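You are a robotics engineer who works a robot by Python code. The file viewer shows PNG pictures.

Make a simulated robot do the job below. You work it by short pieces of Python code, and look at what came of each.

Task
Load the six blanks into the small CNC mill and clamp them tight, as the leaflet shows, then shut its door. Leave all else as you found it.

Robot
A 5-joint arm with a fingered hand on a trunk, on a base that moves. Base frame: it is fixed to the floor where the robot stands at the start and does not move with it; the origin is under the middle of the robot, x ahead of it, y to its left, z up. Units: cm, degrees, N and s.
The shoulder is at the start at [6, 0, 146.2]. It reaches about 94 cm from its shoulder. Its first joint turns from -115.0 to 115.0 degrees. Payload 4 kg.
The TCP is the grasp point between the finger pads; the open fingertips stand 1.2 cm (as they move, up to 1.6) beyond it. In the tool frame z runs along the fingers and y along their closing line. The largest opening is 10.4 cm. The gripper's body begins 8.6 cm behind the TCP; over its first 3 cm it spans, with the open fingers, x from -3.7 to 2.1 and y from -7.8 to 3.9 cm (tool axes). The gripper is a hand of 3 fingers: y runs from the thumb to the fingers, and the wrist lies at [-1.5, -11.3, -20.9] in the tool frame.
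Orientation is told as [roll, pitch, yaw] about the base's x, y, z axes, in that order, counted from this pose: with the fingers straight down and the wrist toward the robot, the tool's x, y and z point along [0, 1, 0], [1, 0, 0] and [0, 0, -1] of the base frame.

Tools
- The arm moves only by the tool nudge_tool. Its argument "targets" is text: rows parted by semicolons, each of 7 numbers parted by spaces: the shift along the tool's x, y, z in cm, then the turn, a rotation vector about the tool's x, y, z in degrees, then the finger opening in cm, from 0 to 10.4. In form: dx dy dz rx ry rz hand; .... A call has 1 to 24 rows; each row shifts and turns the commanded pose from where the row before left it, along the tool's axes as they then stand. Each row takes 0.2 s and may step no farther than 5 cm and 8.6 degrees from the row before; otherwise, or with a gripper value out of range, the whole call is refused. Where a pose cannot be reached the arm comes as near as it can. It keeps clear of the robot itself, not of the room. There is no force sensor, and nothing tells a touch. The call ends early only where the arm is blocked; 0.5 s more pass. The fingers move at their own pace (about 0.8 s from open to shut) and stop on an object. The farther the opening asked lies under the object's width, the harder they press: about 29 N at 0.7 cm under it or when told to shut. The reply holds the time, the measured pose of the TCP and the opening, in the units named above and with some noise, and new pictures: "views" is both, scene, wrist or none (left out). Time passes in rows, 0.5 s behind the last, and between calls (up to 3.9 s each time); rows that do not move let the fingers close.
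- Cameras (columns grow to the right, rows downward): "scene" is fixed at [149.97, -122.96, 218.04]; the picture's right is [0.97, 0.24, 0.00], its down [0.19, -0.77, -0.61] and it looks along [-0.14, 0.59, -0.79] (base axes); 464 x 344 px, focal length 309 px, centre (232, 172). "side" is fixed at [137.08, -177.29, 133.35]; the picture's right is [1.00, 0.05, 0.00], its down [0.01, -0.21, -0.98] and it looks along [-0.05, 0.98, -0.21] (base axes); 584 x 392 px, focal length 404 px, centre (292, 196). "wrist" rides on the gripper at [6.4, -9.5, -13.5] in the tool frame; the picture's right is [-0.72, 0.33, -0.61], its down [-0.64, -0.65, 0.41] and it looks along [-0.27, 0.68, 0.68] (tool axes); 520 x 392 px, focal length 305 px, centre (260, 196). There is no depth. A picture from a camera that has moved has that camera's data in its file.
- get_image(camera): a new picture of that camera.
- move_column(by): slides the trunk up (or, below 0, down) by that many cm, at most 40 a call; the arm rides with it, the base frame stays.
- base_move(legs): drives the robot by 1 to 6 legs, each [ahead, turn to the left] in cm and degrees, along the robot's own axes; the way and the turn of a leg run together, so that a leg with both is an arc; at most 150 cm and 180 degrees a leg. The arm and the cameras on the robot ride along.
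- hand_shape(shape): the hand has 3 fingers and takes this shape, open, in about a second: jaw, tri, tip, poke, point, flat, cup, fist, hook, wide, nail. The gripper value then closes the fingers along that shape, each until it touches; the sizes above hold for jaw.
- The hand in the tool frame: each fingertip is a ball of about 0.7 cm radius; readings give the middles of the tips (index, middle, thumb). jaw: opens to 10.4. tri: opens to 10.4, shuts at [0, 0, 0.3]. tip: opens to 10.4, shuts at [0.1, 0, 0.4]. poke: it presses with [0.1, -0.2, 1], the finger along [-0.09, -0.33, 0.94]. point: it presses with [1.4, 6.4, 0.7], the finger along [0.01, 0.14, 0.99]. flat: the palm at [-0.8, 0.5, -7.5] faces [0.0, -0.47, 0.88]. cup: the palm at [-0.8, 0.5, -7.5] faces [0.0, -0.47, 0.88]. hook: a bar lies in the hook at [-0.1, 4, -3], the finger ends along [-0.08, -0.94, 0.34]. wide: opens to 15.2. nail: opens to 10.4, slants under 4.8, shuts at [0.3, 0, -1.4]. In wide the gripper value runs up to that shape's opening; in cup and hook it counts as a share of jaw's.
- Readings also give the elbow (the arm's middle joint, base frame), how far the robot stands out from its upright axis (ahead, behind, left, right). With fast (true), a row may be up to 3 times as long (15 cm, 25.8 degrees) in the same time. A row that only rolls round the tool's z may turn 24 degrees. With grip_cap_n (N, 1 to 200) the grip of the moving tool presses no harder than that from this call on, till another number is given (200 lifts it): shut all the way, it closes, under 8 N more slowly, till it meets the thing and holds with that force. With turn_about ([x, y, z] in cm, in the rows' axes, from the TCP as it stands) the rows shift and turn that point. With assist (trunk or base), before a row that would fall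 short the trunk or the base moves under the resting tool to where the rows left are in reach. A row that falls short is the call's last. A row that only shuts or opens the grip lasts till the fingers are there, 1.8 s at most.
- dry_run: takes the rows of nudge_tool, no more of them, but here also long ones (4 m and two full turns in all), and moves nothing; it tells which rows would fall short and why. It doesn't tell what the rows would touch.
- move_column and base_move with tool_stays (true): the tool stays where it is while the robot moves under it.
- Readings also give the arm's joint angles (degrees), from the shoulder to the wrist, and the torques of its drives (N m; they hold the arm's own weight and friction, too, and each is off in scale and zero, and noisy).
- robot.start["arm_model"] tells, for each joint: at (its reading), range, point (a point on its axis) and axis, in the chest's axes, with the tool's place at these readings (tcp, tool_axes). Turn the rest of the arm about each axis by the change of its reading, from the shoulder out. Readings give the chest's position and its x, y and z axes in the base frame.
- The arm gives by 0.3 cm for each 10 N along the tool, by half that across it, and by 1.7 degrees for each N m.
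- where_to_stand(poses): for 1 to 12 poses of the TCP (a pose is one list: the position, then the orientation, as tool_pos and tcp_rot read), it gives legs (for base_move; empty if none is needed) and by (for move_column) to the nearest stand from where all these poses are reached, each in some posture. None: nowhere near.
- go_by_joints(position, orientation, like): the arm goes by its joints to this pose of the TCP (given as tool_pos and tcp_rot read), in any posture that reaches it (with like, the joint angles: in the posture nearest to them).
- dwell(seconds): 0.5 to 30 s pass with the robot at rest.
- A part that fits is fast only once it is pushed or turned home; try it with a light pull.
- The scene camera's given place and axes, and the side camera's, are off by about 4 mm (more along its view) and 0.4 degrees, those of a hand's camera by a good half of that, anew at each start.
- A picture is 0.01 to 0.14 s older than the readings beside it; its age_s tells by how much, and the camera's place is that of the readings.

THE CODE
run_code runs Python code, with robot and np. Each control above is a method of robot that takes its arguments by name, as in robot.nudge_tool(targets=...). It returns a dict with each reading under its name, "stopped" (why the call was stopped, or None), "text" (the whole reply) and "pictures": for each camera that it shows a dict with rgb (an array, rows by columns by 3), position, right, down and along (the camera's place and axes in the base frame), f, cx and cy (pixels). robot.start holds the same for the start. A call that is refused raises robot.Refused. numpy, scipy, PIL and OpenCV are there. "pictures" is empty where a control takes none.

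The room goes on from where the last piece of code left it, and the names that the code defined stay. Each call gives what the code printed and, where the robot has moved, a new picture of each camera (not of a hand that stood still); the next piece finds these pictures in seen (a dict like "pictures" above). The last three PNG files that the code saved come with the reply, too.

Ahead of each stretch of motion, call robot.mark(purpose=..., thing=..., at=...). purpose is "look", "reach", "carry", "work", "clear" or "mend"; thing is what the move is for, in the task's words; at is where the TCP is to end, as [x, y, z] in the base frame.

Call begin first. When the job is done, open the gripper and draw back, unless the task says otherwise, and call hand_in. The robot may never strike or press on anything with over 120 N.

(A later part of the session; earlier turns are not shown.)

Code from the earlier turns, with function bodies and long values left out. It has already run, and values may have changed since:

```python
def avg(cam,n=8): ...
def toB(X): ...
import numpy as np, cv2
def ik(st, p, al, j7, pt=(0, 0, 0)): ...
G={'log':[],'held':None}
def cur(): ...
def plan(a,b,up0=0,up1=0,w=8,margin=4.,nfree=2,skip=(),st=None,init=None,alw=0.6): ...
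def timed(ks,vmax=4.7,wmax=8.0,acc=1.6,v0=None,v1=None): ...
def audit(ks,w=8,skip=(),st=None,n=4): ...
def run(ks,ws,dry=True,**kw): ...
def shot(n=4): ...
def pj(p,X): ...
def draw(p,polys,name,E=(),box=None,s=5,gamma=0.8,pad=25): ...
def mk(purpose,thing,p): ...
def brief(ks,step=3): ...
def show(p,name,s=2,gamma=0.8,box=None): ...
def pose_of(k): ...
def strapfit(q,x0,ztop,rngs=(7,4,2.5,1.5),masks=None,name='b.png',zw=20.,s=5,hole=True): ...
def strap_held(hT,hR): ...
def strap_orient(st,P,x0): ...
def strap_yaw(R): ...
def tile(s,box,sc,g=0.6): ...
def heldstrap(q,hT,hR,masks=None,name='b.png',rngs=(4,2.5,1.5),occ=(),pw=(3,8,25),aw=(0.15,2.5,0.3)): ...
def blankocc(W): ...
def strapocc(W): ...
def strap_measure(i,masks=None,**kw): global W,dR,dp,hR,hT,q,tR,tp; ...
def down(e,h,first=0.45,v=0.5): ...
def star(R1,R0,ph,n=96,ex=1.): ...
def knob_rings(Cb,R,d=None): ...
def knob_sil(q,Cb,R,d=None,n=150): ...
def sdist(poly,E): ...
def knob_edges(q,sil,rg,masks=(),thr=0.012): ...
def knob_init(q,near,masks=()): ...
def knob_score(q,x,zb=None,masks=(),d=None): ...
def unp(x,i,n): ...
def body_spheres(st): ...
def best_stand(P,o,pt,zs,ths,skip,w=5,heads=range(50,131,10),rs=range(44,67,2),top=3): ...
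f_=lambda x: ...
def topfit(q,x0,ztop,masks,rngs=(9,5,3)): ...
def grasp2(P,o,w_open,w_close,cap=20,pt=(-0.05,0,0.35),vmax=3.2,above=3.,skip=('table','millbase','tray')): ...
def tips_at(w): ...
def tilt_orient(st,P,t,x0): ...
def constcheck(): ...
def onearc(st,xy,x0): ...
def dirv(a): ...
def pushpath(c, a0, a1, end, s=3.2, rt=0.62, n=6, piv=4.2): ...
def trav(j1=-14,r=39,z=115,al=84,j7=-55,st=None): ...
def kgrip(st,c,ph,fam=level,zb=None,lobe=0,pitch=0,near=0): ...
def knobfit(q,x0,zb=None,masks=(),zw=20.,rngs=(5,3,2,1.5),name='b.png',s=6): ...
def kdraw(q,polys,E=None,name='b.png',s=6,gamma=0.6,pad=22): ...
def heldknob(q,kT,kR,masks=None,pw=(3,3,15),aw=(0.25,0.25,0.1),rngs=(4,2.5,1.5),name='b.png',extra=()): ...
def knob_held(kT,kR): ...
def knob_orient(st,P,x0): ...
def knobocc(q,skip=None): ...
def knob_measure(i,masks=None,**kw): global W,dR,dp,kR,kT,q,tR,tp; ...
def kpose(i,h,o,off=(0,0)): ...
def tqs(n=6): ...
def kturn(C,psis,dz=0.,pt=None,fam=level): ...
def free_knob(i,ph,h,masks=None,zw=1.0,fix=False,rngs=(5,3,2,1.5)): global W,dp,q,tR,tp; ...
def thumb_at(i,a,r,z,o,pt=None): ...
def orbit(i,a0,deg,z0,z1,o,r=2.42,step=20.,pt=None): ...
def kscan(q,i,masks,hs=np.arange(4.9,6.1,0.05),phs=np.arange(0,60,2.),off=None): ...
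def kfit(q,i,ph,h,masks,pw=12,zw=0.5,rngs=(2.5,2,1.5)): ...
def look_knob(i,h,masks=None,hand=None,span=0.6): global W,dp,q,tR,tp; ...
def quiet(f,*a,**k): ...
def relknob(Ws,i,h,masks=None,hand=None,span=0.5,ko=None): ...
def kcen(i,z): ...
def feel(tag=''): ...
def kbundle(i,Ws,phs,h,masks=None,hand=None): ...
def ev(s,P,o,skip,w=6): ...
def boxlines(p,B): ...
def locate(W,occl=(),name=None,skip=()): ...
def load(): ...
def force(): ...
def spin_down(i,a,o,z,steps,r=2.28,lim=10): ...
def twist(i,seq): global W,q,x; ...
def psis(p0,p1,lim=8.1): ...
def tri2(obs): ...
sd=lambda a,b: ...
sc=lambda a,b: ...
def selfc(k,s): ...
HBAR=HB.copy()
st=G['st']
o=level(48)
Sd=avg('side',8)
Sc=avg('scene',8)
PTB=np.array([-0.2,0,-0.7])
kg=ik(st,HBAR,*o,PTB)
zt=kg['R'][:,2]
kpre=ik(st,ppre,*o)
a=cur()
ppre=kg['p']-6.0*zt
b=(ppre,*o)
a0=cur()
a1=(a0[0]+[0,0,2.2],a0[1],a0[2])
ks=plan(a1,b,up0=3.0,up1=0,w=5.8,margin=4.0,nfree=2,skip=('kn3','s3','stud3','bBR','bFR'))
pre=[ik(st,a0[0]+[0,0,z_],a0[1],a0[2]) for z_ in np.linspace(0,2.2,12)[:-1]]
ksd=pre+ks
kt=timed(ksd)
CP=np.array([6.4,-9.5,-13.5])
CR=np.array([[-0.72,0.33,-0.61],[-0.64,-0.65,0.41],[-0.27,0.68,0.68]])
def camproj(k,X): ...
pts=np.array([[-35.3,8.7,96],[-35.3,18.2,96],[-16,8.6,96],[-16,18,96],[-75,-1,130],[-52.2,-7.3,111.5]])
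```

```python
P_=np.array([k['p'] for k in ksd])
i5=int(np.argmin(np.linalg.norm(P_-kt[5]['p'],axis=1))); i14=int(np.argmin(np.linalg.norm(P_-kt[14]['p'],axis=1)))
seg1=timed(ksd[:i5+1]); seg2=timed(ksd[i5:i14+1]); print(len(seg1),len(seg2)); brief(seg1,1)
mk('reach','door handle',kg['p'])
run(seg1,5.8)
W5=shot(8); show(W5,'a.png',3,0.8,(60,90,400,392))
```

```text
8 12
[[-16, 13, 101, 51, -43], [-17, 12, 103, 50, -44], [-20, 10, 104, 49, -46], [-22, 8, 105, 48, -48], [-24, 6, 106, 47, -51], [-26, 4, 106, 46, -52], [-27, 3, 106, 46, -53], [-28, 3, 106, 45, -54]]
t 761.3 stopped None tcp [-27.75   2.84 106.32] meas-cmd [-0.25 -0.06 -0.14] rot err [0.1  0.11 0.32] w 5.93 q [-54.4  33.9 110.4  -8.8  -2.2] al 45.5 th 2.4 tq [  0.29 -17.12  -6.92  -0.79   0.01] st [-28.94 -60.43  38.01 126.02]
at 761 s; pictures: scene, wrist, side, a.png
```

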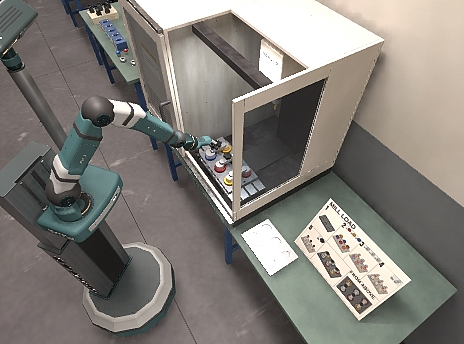

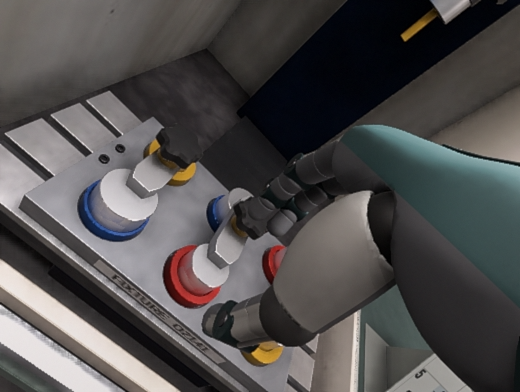

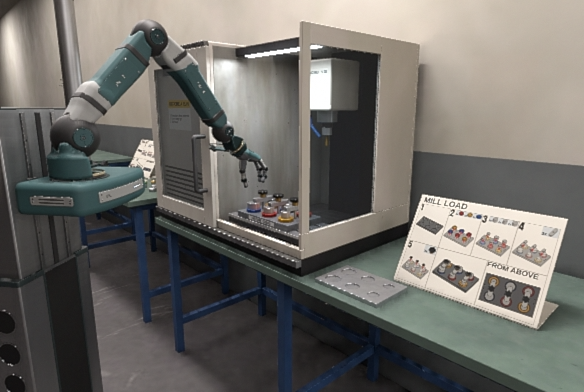

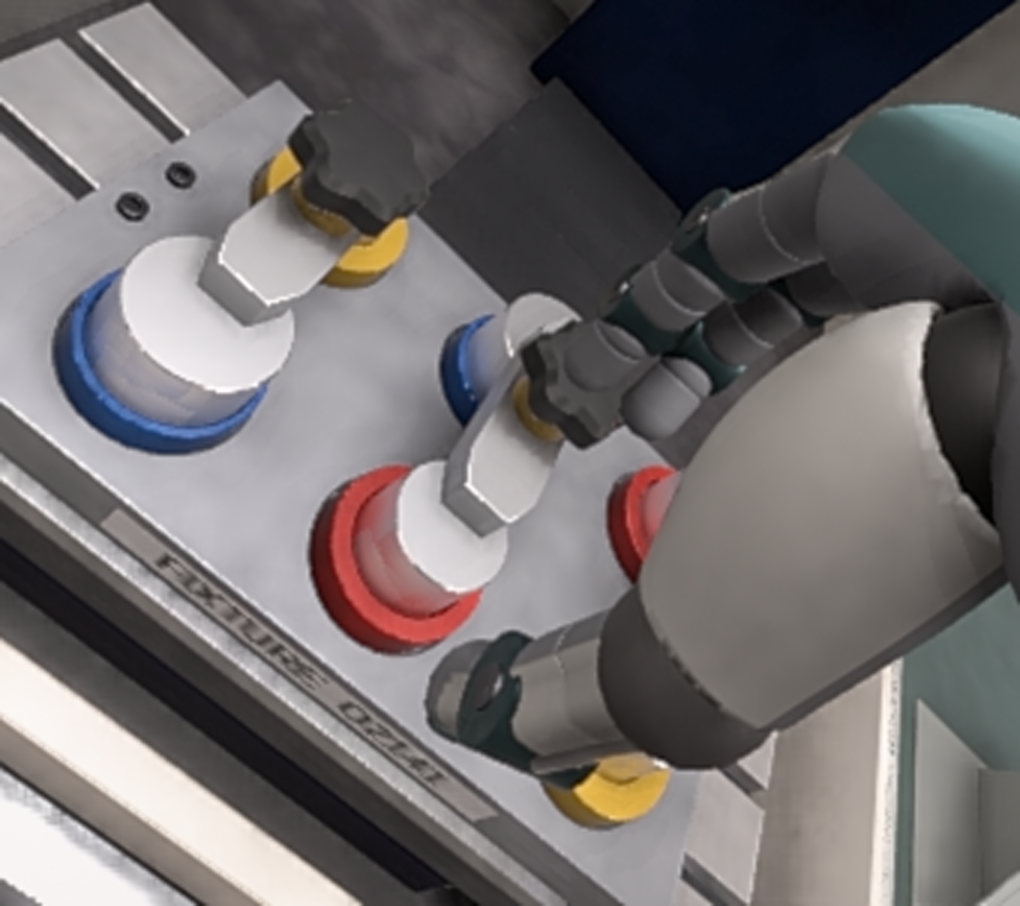

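```python
Sd=avg('side',10); Sc=avg('scene',10)
show(Sd,'a.png',10,0.85,(225,175,325,240)); show(Sc,'b.png',12,0.85,(185,130,265,205))
```

```text
at 761 s; pictures: a.png, b.png
```

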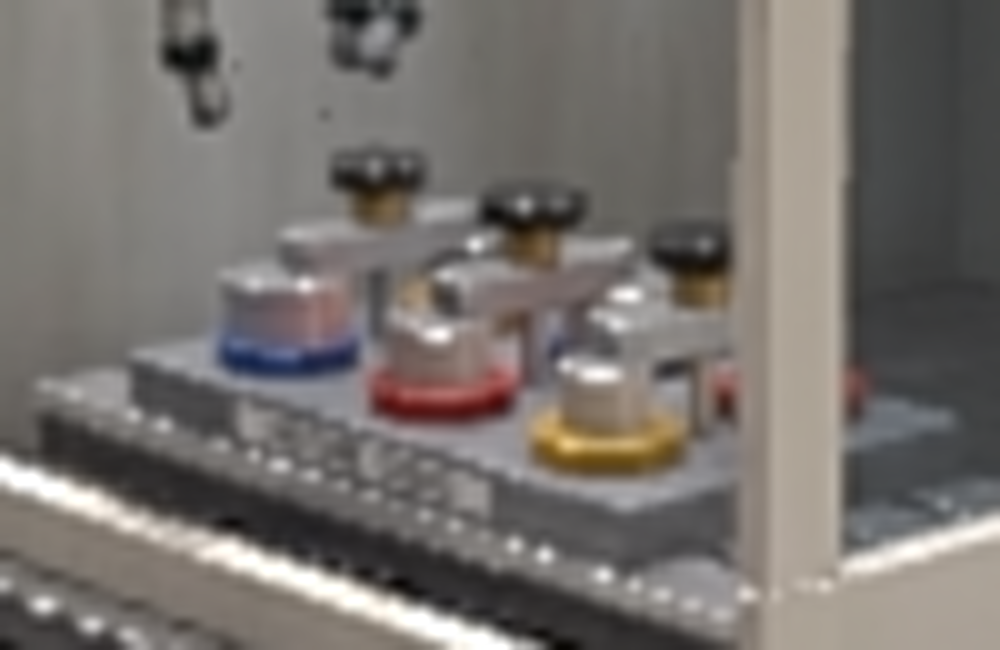

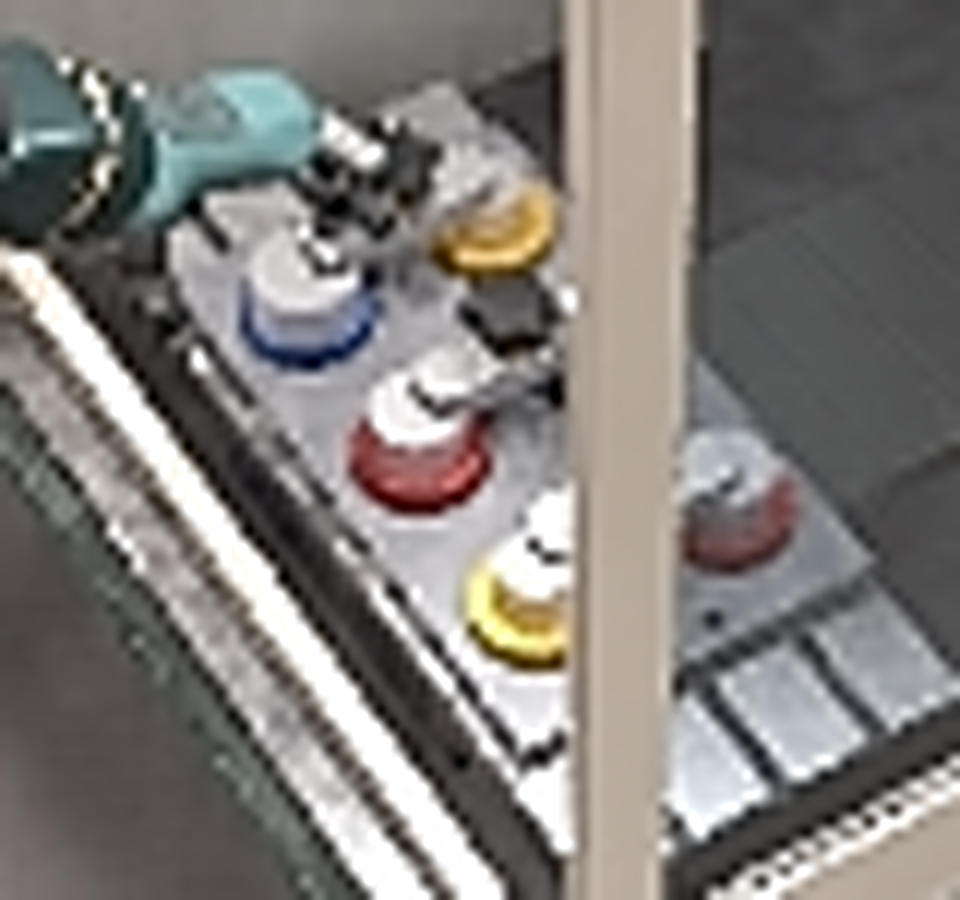

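```python
run(seg2,5.8)
W14=shot(8)
im=np.rot90(W14['rgb'],1); show(im,'a.png',2.5,0.8)
print(pj(W14,np.array([[HBAR[0],HBAR[1],z] for z in (101,111.5,122)])))
```

```text
t 764.0 stopped None tcp [-46.3  -15.81 112.31] meas-cmd [ 0.02  0.03 -0.21] rot err [-0.16  0.02  0.18] w 5.93 q [-83.   10.4 142.1 -26.6 -48.7] al 35.9 th 31.0 tq [  0.   -11.06  -5.73  -0.8    0.05] st [-28.94 -60.42  38.01 126.02]
[[181.4  212.74]
 [282.19 217.45]
 [411.4  223.48]]
at 764 s; pictures: scene, wrist, side, a.png
```

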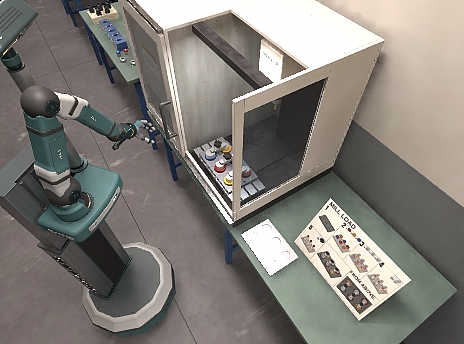

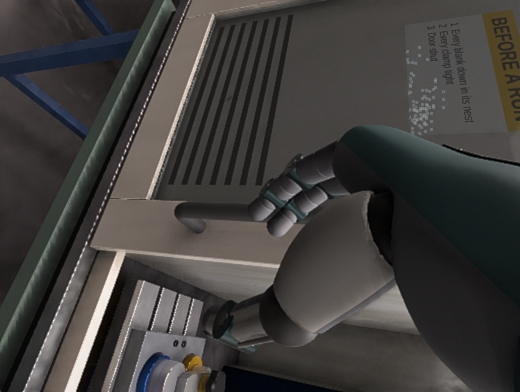

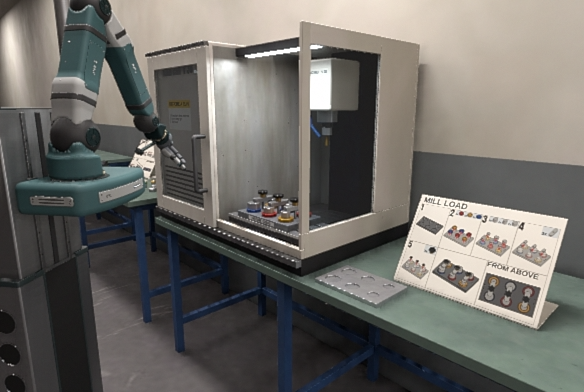

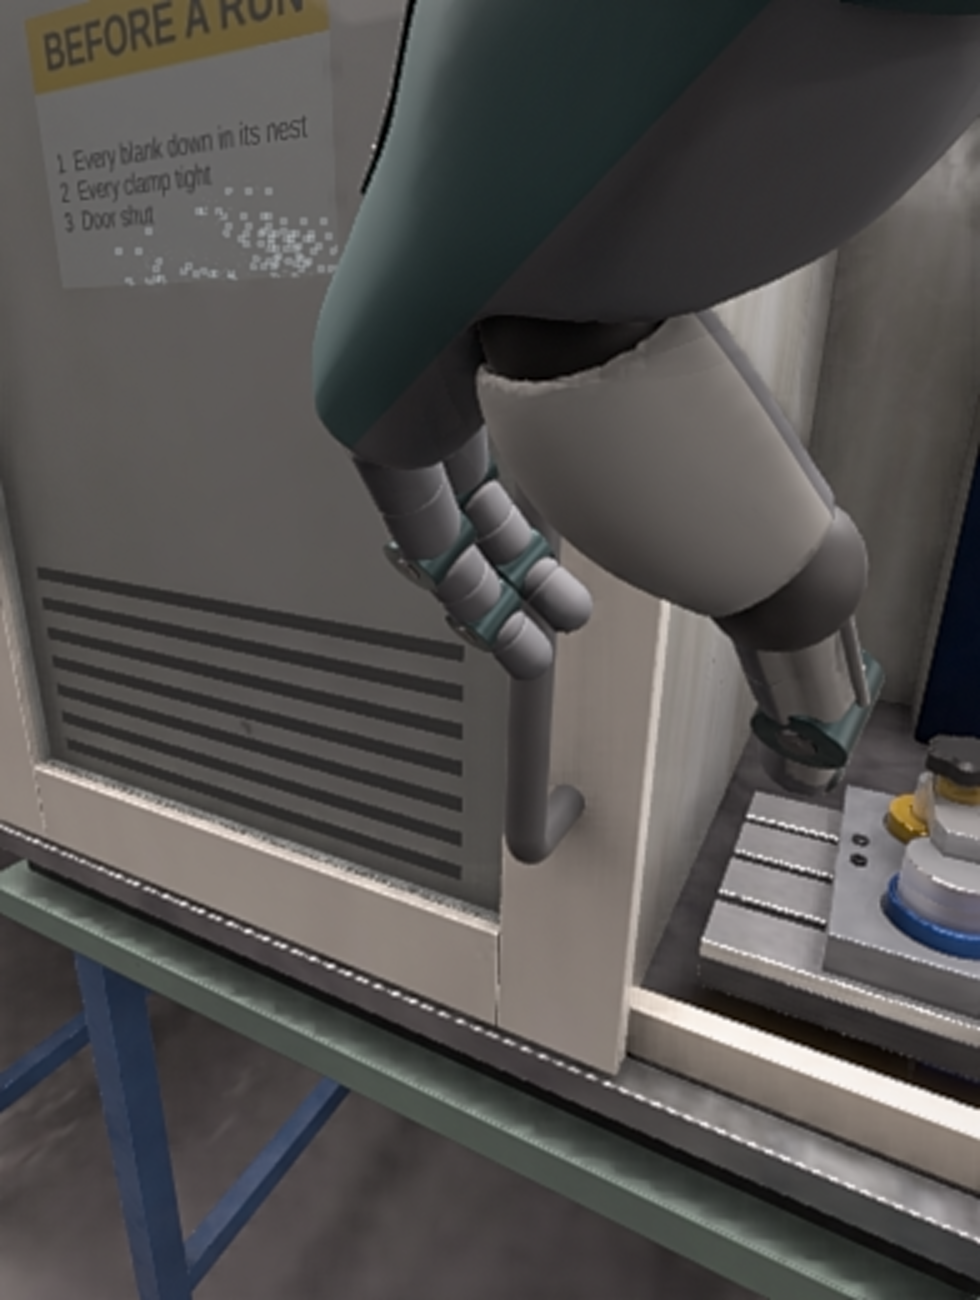

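```python
Sd=avg('side',8); Sc=avg('scene',8)
def hl(p,hb=HBAR): return [pj(p,np.array([[hb[0],-2.4,101],[hb[0],hb[1],101],[hb[0],hb[1],122],[hb[0],-2.4,122]])), pj(p,np.array([[-48.7,-2.4,86],[-48.7,-2.4,156]]))]
draw(W14,hl(W14),'a.png',box=(70,170,300,290),s=5)
draw(Sd,hl(Sd),'b.png',box=(175,120,235,235),s=9)
draw(Sc,hl(Sc),'c.png',box=(145,85,200,165),s=11)
```

```text
at 764 s; pictures: a.png, b.png, c.png
```

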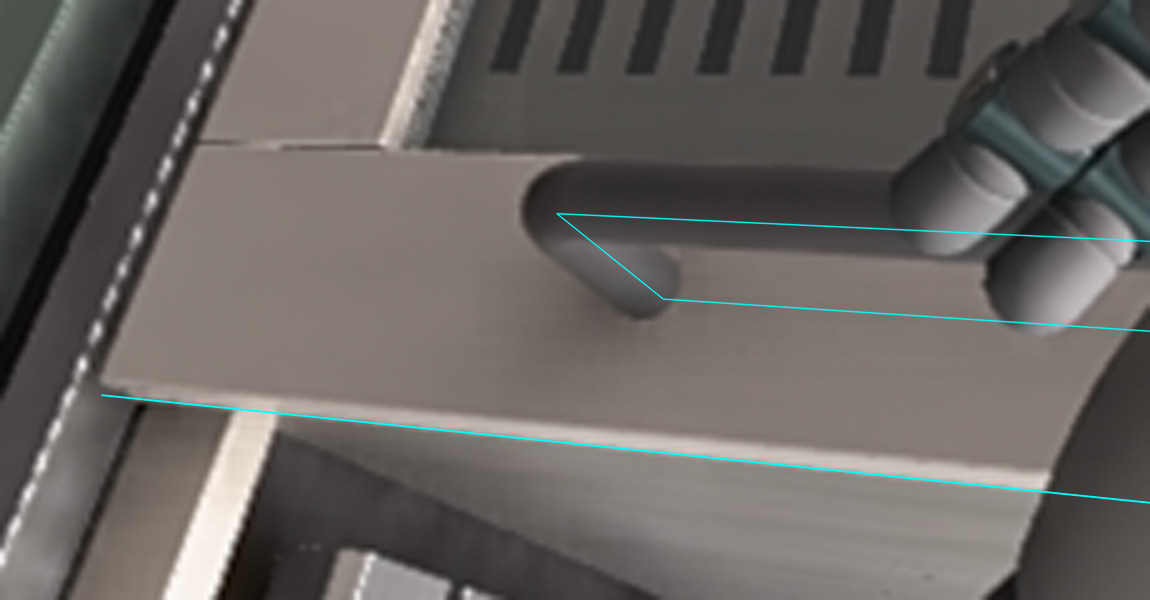

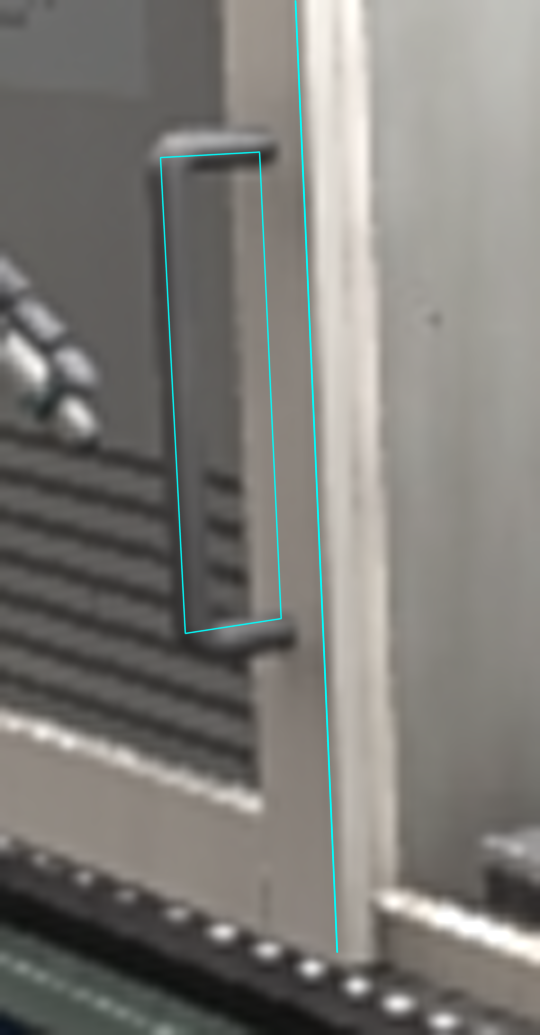

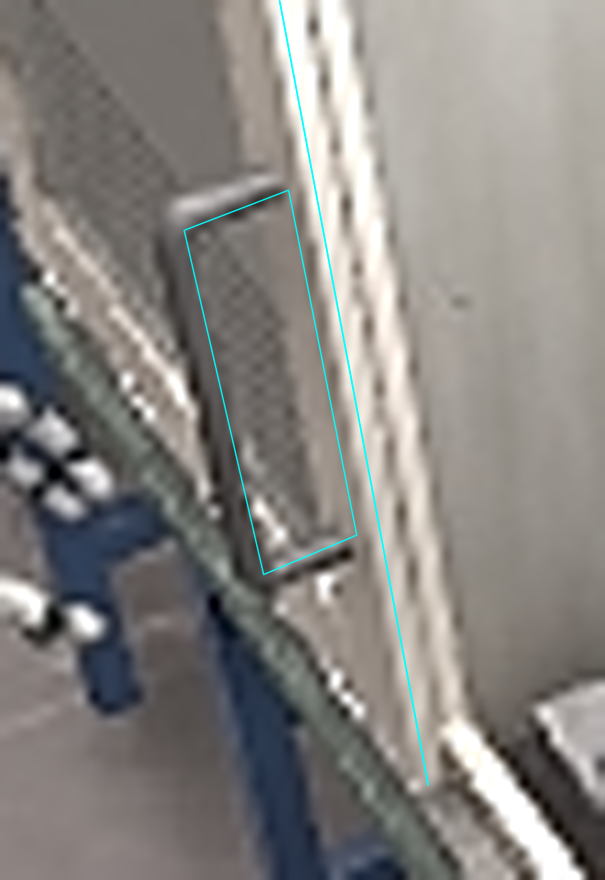

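```python
HBAR=np.array([-52.55,-7.35,111.5])
kg=ik(st,HBAR,*o,PTB); zt=kg['R'][:,2]
p0,al0,j70=cur()
Cb=np.array([p0,p0+[-3.2,0.2,1.0],kg['p']-9.0*zt,kg['p']])
ss=np.linspace(0,1,200)
sm=lambda x:(lambda t:t*t*(3-2*t))(np.clip(x,0,1))
def bz3(C,s): return (1-s)**3*C[0]+3*s*(1-s)**2*C[1]+3*s*s*(1-s)*C[2]+s**3*C[3]
app=[ik(st,bz3(Cb,s),al0+(o[0]-al0)*(1-(1-min(s/0.8,1))**2),j70+(o[1]-j70)*(1-(1-min(s/0.8,1))**2)) for s in ss]
def barclear(k,w,hb):
    h=w/2+0.72
    tips=np.array([[0.62,h,0.35],[-1.1,h,0.4],[0,-h-0.1,0.3],[0.6,h+1.0,-2],[-1.1,h+1.0,-2],[0,-h-0.6,-2]])
    X=k['p']+tips@k['R'].T
    return (np.linalg.norm(X[:,:2]-hb[:2],axis=1)-0.8-0.8).min(), (-2.4-X[:,1]-0.8).min()
print(np.min([barclear(k,5.8,HBAR) for k in app],axis=0))
seg3=timed(app,vmax=3.5,v1=0.6); brief(seg3,1); audit(seg3,5.8,skip=('handle',),n=4)
print([k['p'].round(1).tolist() for k in seg3])
```

```text
[1.97 2.14]
[[-47, -16, 113, 35, -83], [-48, -16, 113, 32, -85], [-50, -15, 114, 29, -86], [-52, -13, 114, 27, -87], [-53, -11, 113, 26, -87], [-53, -9, 112, 26, -85], [-53, -7, 111, 26, -84], [-52, -7, 111, 26, -84]]
rows 8 ok True lim 4.4 Dmax 37.3 self 4.2 [('lbody', (1.7, 7, 45)), ('plate', (20.7, 7, 55)), ('millbase', (21.4, 7, 35)), ('bFL', (22.5, 7, 55))]
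[[-46.8, -15.8, 112.7], [-48.0, -15.6, 113.1], [-49.6, -15.1, 113.6], [-51.6, -13.5, 114.0], [-52.6, -10.8, 113.2], [-52.7, -8.6, 112.0], [-52.5, -7.3, 111.2], [-52.5, -6.9, 110.9]]
at 764 s; pictures: none, as the robot has not moved
```

```python
mk('reach','door handle',kg['p'])
run(seg3,5.8); feel('at handle'); TQ_free=np.array(G['r']['joint torques'])[[0,1,3,5,6]]
Wg=shot(6)
draw(Wg,hl(Wg,HBAR),'a.png',box=(60,140,400,392),s=3)
```

```text
t 765.9 stopped None tcp [-52.57  -7.03 110.74] meas-cmd [-0.1  -0.15 -0.21] rot err [-0.03 -0.1   0.34] w 5.93 q [-84.9  27.9 127.6 -39.3 -68.5] al 26.2 th 32.9 tq [  0.39 -15.13  -5.21  -1.03  -0.04] st [-28.94 -60.42  38.01 126.02]
    at handle tq [  0.39 -15.13  -5.21  -1.03  -0.04] tips [[0.64, 3.59, 0.34], [-1.07, 3.65, 0.41], [-0.03, -3.79, 0.29]]
at 766 s; pictures: scene, wrist, side, a.png
```

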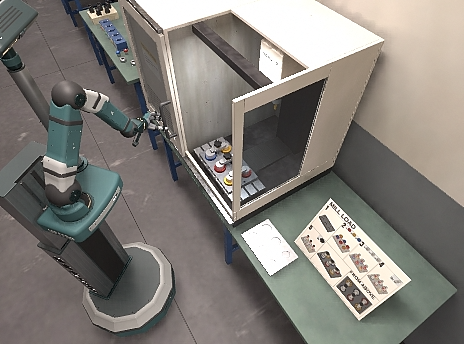

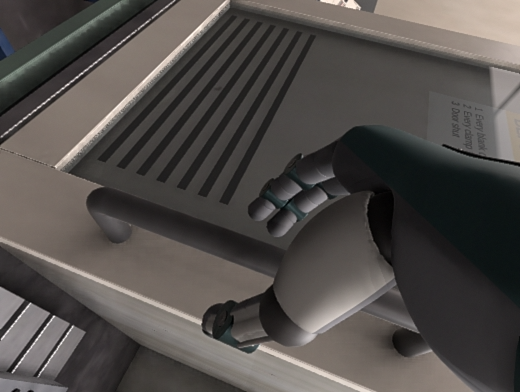

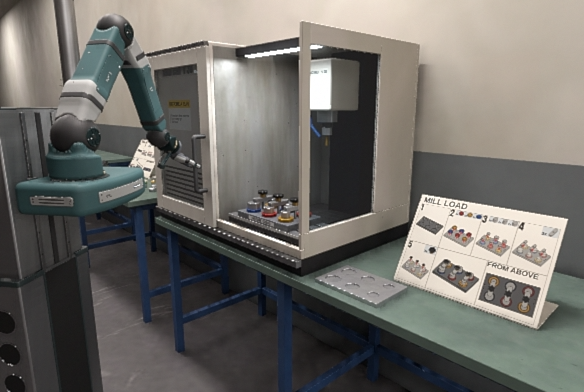

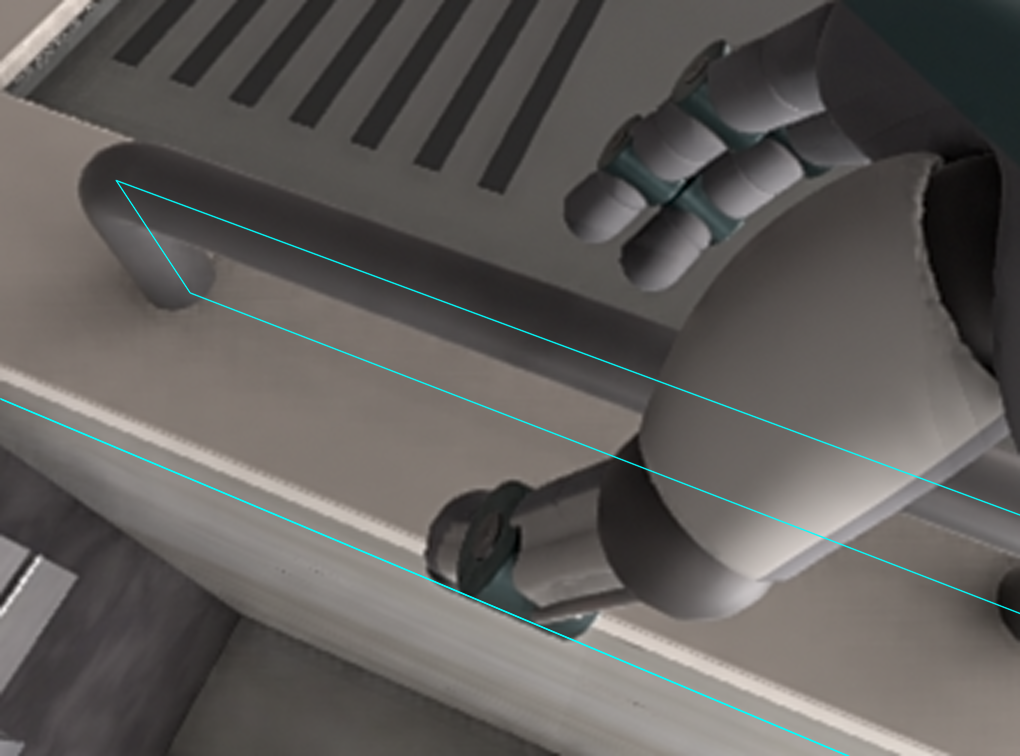

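```python
def ray(p,u,v):
    d=np.array(p['along'])+np.array(p['right'])*(u-p['cx'])/p['f']+np.array(p['down'])*(v-p['cy'])/p['f']
    o_=toB(np.array(p['position'])); return o_,toB(np.array(p['position'])+d)-o_
A=[];bb=[]
for p,(u,v) in ((W14,(240,212.3)),(Wg,(199.5,234.3))):
    o_,d=ray(p,u,v); n=np.array([-d[1],d[0]]); n/=np.linalg.norm(n); A.append(n); bb.append(n@o_[:2]); print(o_,d,n, 'miss',n@(HBAR[:2]-o_[:2]))
print(np.linalg.solve(A,bb))
print(tri2([(W14,(183,211)),(Wg,(101,199.5))]), tri2([(W14,(198.5,226.5)),(Wg,(118.5,230.5))]))
sl=[ik(st,HBAR+[du,0,0],*o,PTB) for du in np.linspace(0,45.5,300)]
seg4=timed(sl,vmax=3.4,acc=0.9); brief(seg4,1); audit(seg4,1.5,skip=('handle','lbody'),n=4)
print([round(float(k['p'][0]-kg['p'][0]),1) for k in seg4])
```

```text
[-42.19 -32.01 118.4 ] [-0.36  0.86 -0.38] [-0.92 -0.39] miss 0.046016275671281734
[-45.76 -23.3  112.93] [-0.39  0.9  -0.3 ] [-0.92 -0.4 ] miss -0.1698373593571718
[-47.35 -19.67]
(array([-51.1, -10.6, 103.5]), np.float64(0.11)) (array([-64.7,  32.1,  79.4]), np.float64(0.09))
[[-52, -7, 111, 26, -83], [-50, -7, 111, 26, -82], [-47, -7, 111, 26, -80], [-44, -7, 111, 26, -77], [-41, -7, 111, 26, -73], [-38, -7, 111, 26, -70], [-34, -7, 111, 26, -67], [-31, -7, 111, 26, -63], [-28, -7, 111, 26, -59], [-25, -7, 111, 26, -56], [-22, -7, 111, 26, -52], [-18, -7, 111, 26, -48], [-15, -7, 111, 26, -45], [-12, -7, 111, 26, -41], [-10, -7, 111, 26, -39], [-8, -7, 111, 26, -37], [-7, -7, 111, 26, -36], [-7, -7, 111, 26, -35]]
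rows 18 ok True lim 5.2 Dmax 36.9 self 5.4 [('rwall', (6.1, 17, 45)), ('bFL', (18.5, 7, 35)), ('bFM', (18.5, 9, 35)), ('bFR', (18.6, 12, 35))]
[0.9, 2.6, 5.1, 8.3, 11.6, 14.8, 18.0, 21.2, 24.4, 27.6, 30.9, 34.1, 37.3, 40.2, 42.5, 44.2, 45.3, 45.8]
at 766 s; pictures: none, as the robot has not moved
```

```python
mk('work','door',ik(st,HBAR+[48.8,0,0],*o,PTB)['p'])
run([kg],[0.0],grip_cap_n=29); feel('gripped')
```

```text
t 769.0 stopped None tcp [-52.61  -7.04 110.91] meas-cmd [-0.14 -0.16 -0.04] rot err [-0.19  0.13  0.24] w 1.24 q [-84.9  27.9 127.6 -39.4 -68.3] al 26.1 th 32.9 tq [ -0.26 -13.96  -4.71  -0.75  -0.04] st [-28.94 -60.42  38.01 126.02]
    gripped tq [ -0.26 -13.96  -4.71  -0.75  -0.04] tips [[0.85, 1.63, 0.29], [-1.0, 1.79, 0.35], [0.09, -0.8, 0.33]]
at 769 s; pictures: scene, wrist, side
```

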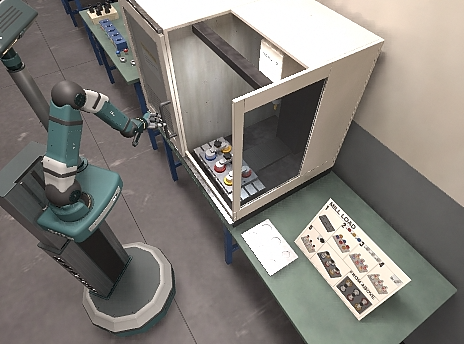

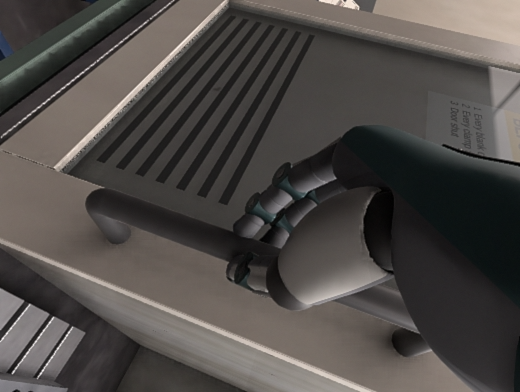

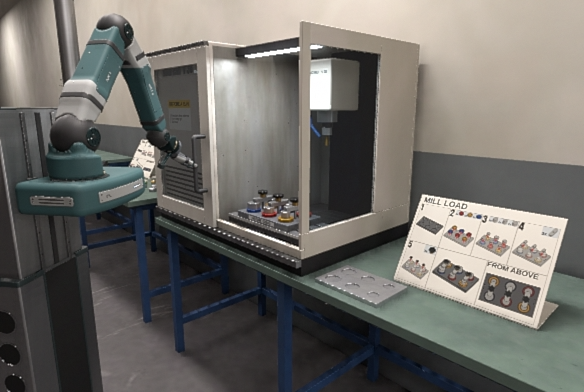

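```python
Wh=shot(8); show(Wh,'a.png',5,0.6,(180,150,380,330))
ft=np.array(G['r']['fingertips']); print(G['p']+ft@G['R'].T)
Sd=avg('side',8); draw(Sd,hl(Sd,HBAR),'b.png',box=(160,120,235,205),s=11)
Sc=avg('scene',8); draw(Sc,hl(Sc,HBAR),'c.png',box=(130,90,190,150),s=14)
```

```text
[[-54.25  -6.99 110.04]
 [-54.23  -5.91 111.56]
 [-51.78  -6.95 110.65]]
at 769 s; pictures: a.png, b.png, c.png
```

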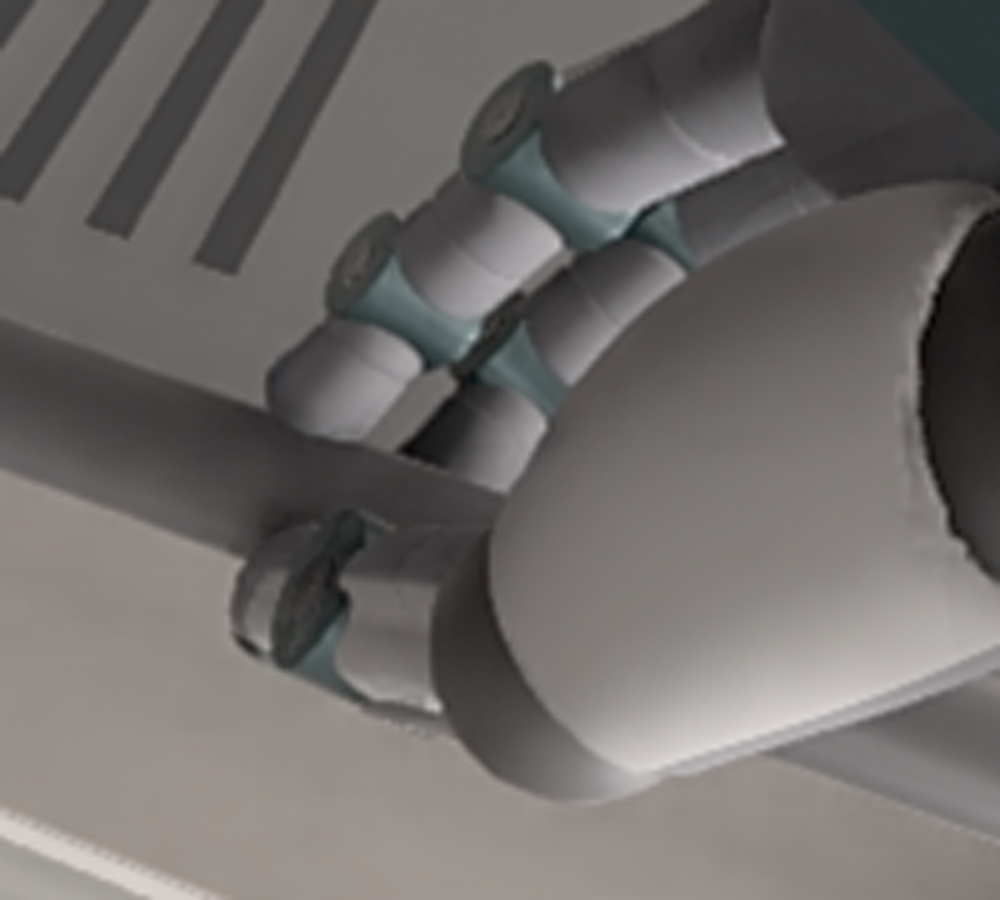

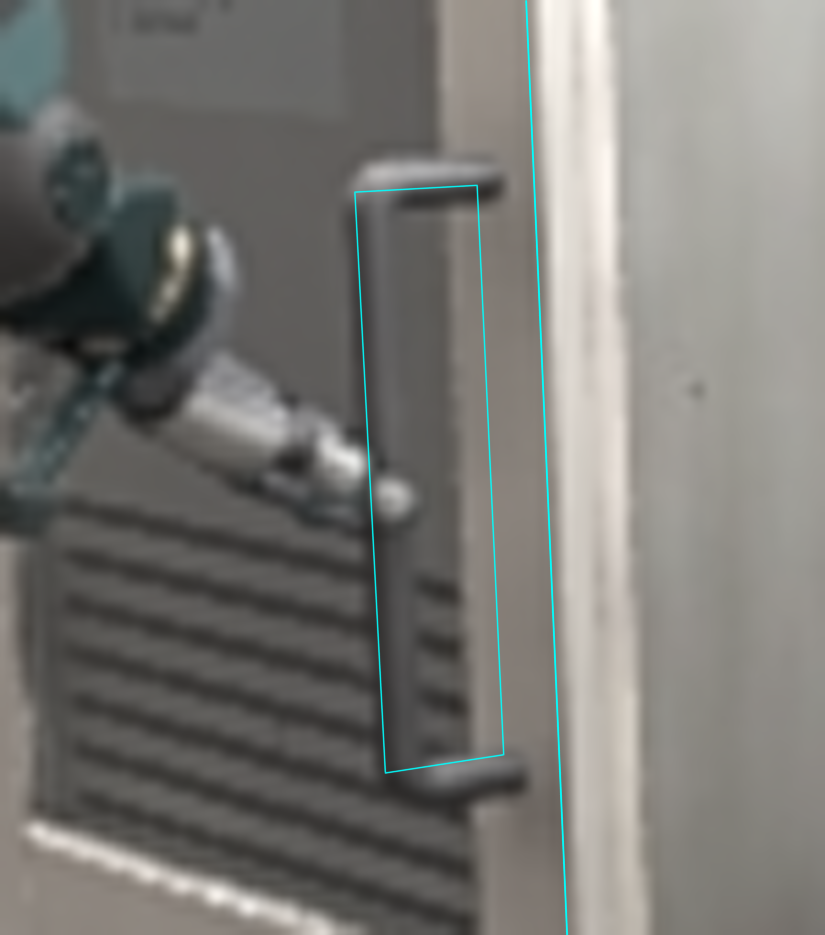

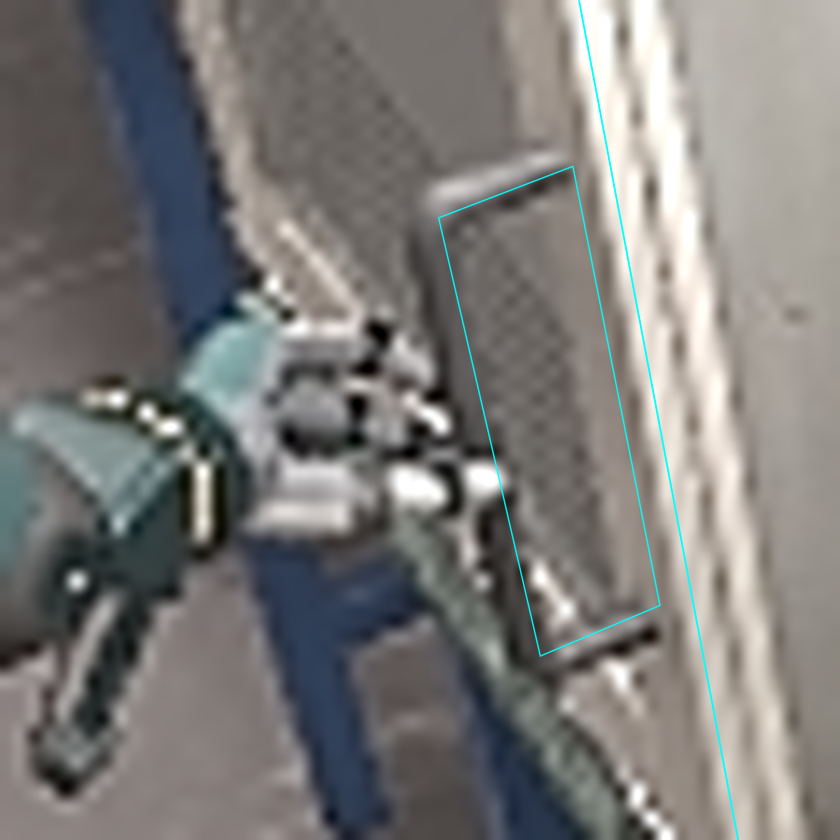

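```python
Bact=np.array([-53.0,-6.65,110.7])
PTD=G['R'].T@(Bact-G['p']); print(PTD)
B0=G['cp']+G['cR']@PTD; print(B0)
def dk(du): return ik(st,B0+[du,0.25*min(du/15,1),0],*o,PTD)
print(dk(0)['p']-G['cp'])
sl=[dk(du) for du in np.linspace(0,45.5,300)]
seg4=timed(sl,vmax=3.4,acc=0.9); audit(seg4,1.5,skip=('handle','lbody'),n=3)
run(seg4,0.0); feel('slid')
```

```text
[0.   0.45 0.38]
[-52.86  -6.49 110.74]
[-0. -0. -0.]
rows 18 ok True lim 5.6 Dmax 36.9 self 5.4 [('rwall', (6.3, 17, 45)), ('bFL', (18.3, 7, 35)), ('bFR', (18.4, 13, 35))]
t 773.1 stopped None tcp [ -7.87  -7.35 110.76] meas-cmd [-0.48 -0.55 -0.19] rot err [-0.2   0.13  0.36] w 1.28 q [-37.   23.4 137.4 -44.5 -68.3] al 26.3 th -15.0 tq [  1.98 -14.17 -10.54  -2.66  -0.22] st [-28.95 -60.42  38.01 126.02]
    slid tq [  1.98 -14.17 -10.54  -2.66  -0.22] tips [[0.56, 1.2, 0.33], [-1.1, 1.71, 0.3], [0.37, -0.67, 0.2]]
at 773 s; pictures: scene, wrist, side
```

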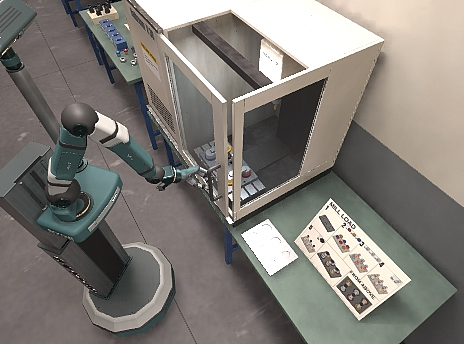

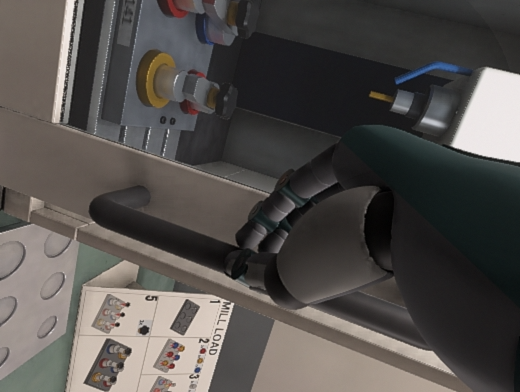

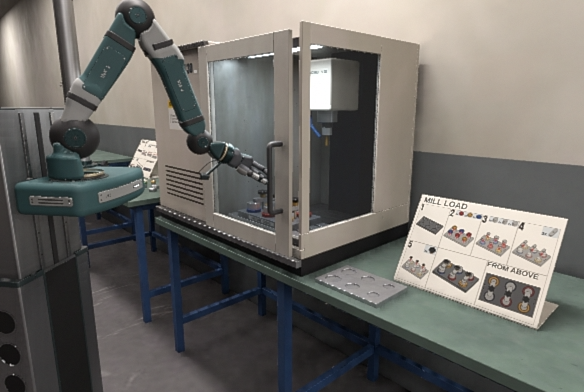

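```python
Wi=shot(8); Sd2=avg('side',8); Sc2=avg('scene',8)
ft=np.array(G['r']['fingertips']); print(G['p']+ft@G['R'].T)
def hl2(p,du,hb=HBAR): return [pj(p,np.array([[hb[0]+du,-2.4,101],[hb[0]+du,hb[1],101],[hb[0]+du,hb[1],122],[hb[0]+du,-2.4,122]])), pj(p,np.array([[-48.7+du,-2.4,86],[-48.7+du,-2.4,156]]))]
show(Wi,'a.png',2.6,0.55,(0,100,420,392))
draw(Sd2,hl2(Sd2,45.5),'b.png',box=(240,130,330,285),s=7)
draw(Sc2,hl2(Sc2,45.5),'c.png',box=(185,80,260,235),s=7)
```

```text
[[ -8.54  -6.35 110.11]
 [ -8.07  -5.44 111.51]
 [ -7.53  -7.93 110.34]]
at 773 s; pictures: a.png, b.png, c.png
```

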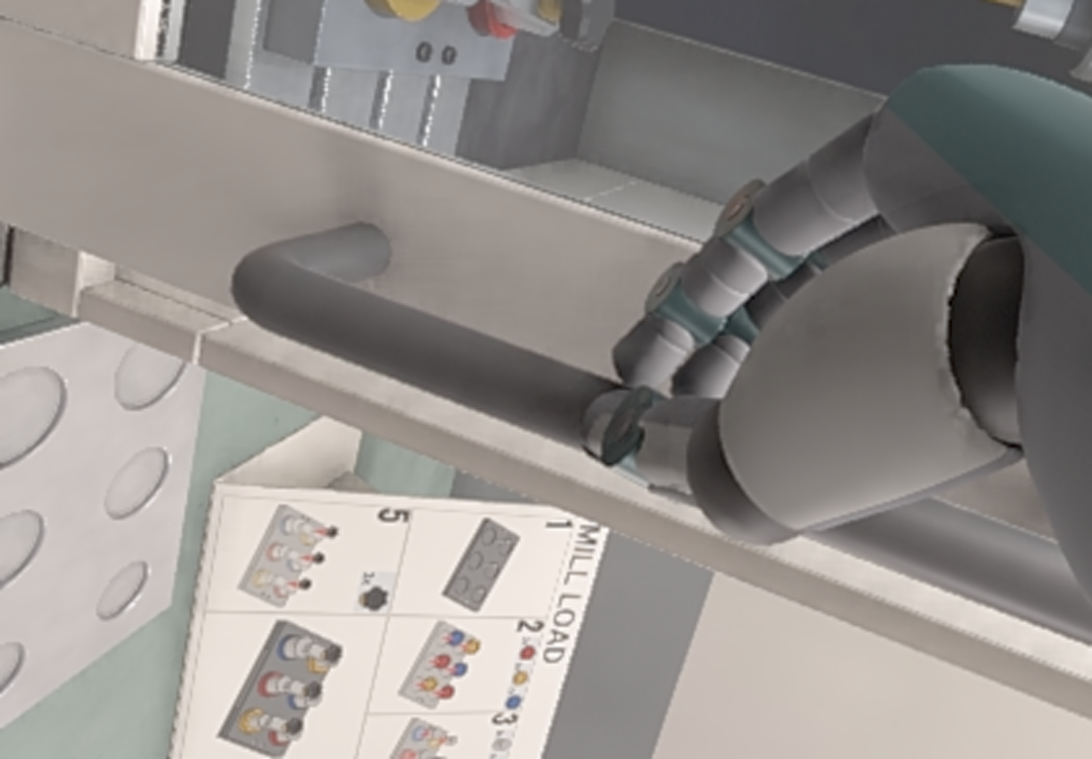

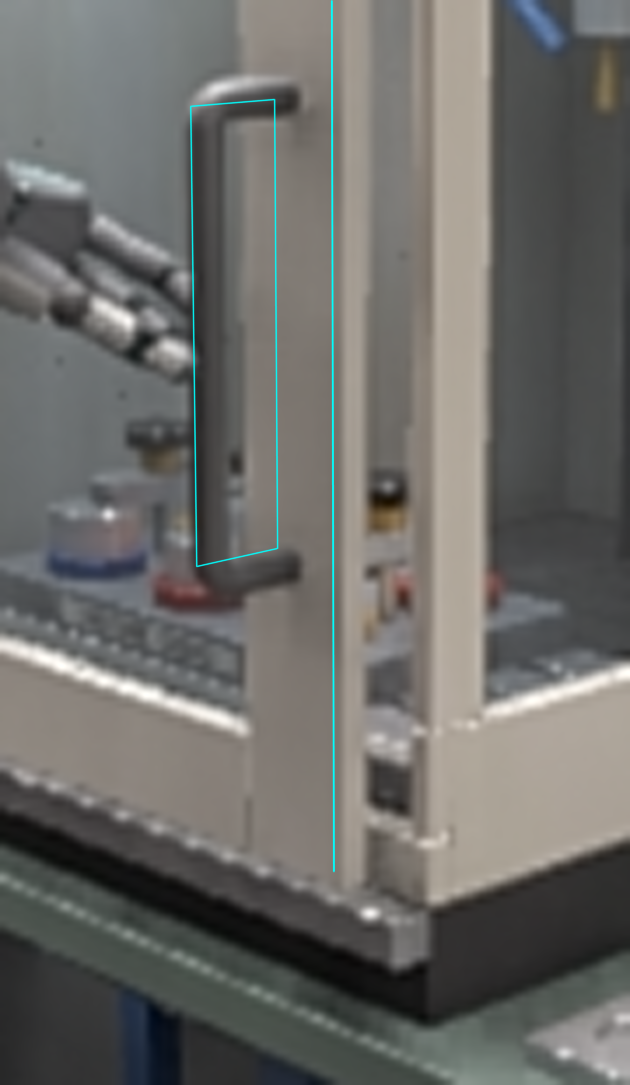

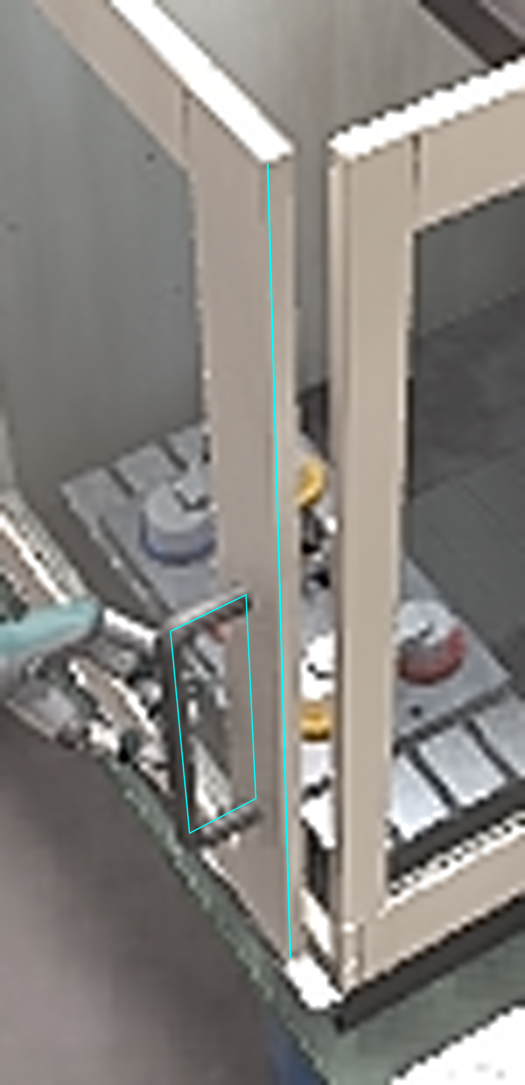

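```python
X=np.array([[-3.2,-2.4,110],[-2.2,-2.4,110],[-3.2,-1.4,110],[0.45,-0.1,110],[-2.4,-0.1,110]])
print(pj(Sd2,X)); X[:,2]=156; print(pj(Sc2,X))
np.set_printoptions(linewidth=200)
for y in (100,150,165,240): print(y,Sd2['rgb'][y-4:y+4,282:314].mean(axis=(0,2)).round().astype(int))
show(Sc2,'a.png',22,1.6,(205,85,250,120)); show(Sd2,'b.png',20,1.0,(275,235,320,280)); show(Sd2,'c.png',20,1.3,(275,12,320,52))
```

```text
[[287.54 182.98]
 [289.68 183.4 ]
 [289.84 182.59]
 [300.77 183.61]
 [294.52 182.41]]
[[223.25 103.35]
 [224.96 105.18]
 [226.04 102.21]
 [236.04 107.4 ]
 [231.02 102.17]]
100 [129 128 128 127 127 125 122 138 138 138 123  97  95  94  91  91  93 111 112 112 153 153 151 152 152 152 147 164 255 255 255 255]
150 [ 85  87  88  90  92  92  97 133 134 133 124 105 102 102 104 104 105 119 111 107 149 149 148 148 148 149 152 142  73  55  60  58]
165 [103 102 103 103 102 101 104 134 136 136 122  98  97  99  99  97  99 101  98 100 153 151 148 148 148 149 152 145  75  57  62  61]
240 [102 102 101 102 102  99 102 134 136 135  91  69  75  77  86  93  86  91  94 134 150 148 148 148 148 148 148 146 146 145 146 146]
at 773 s; pictures: a.png, b.png, c.png
```

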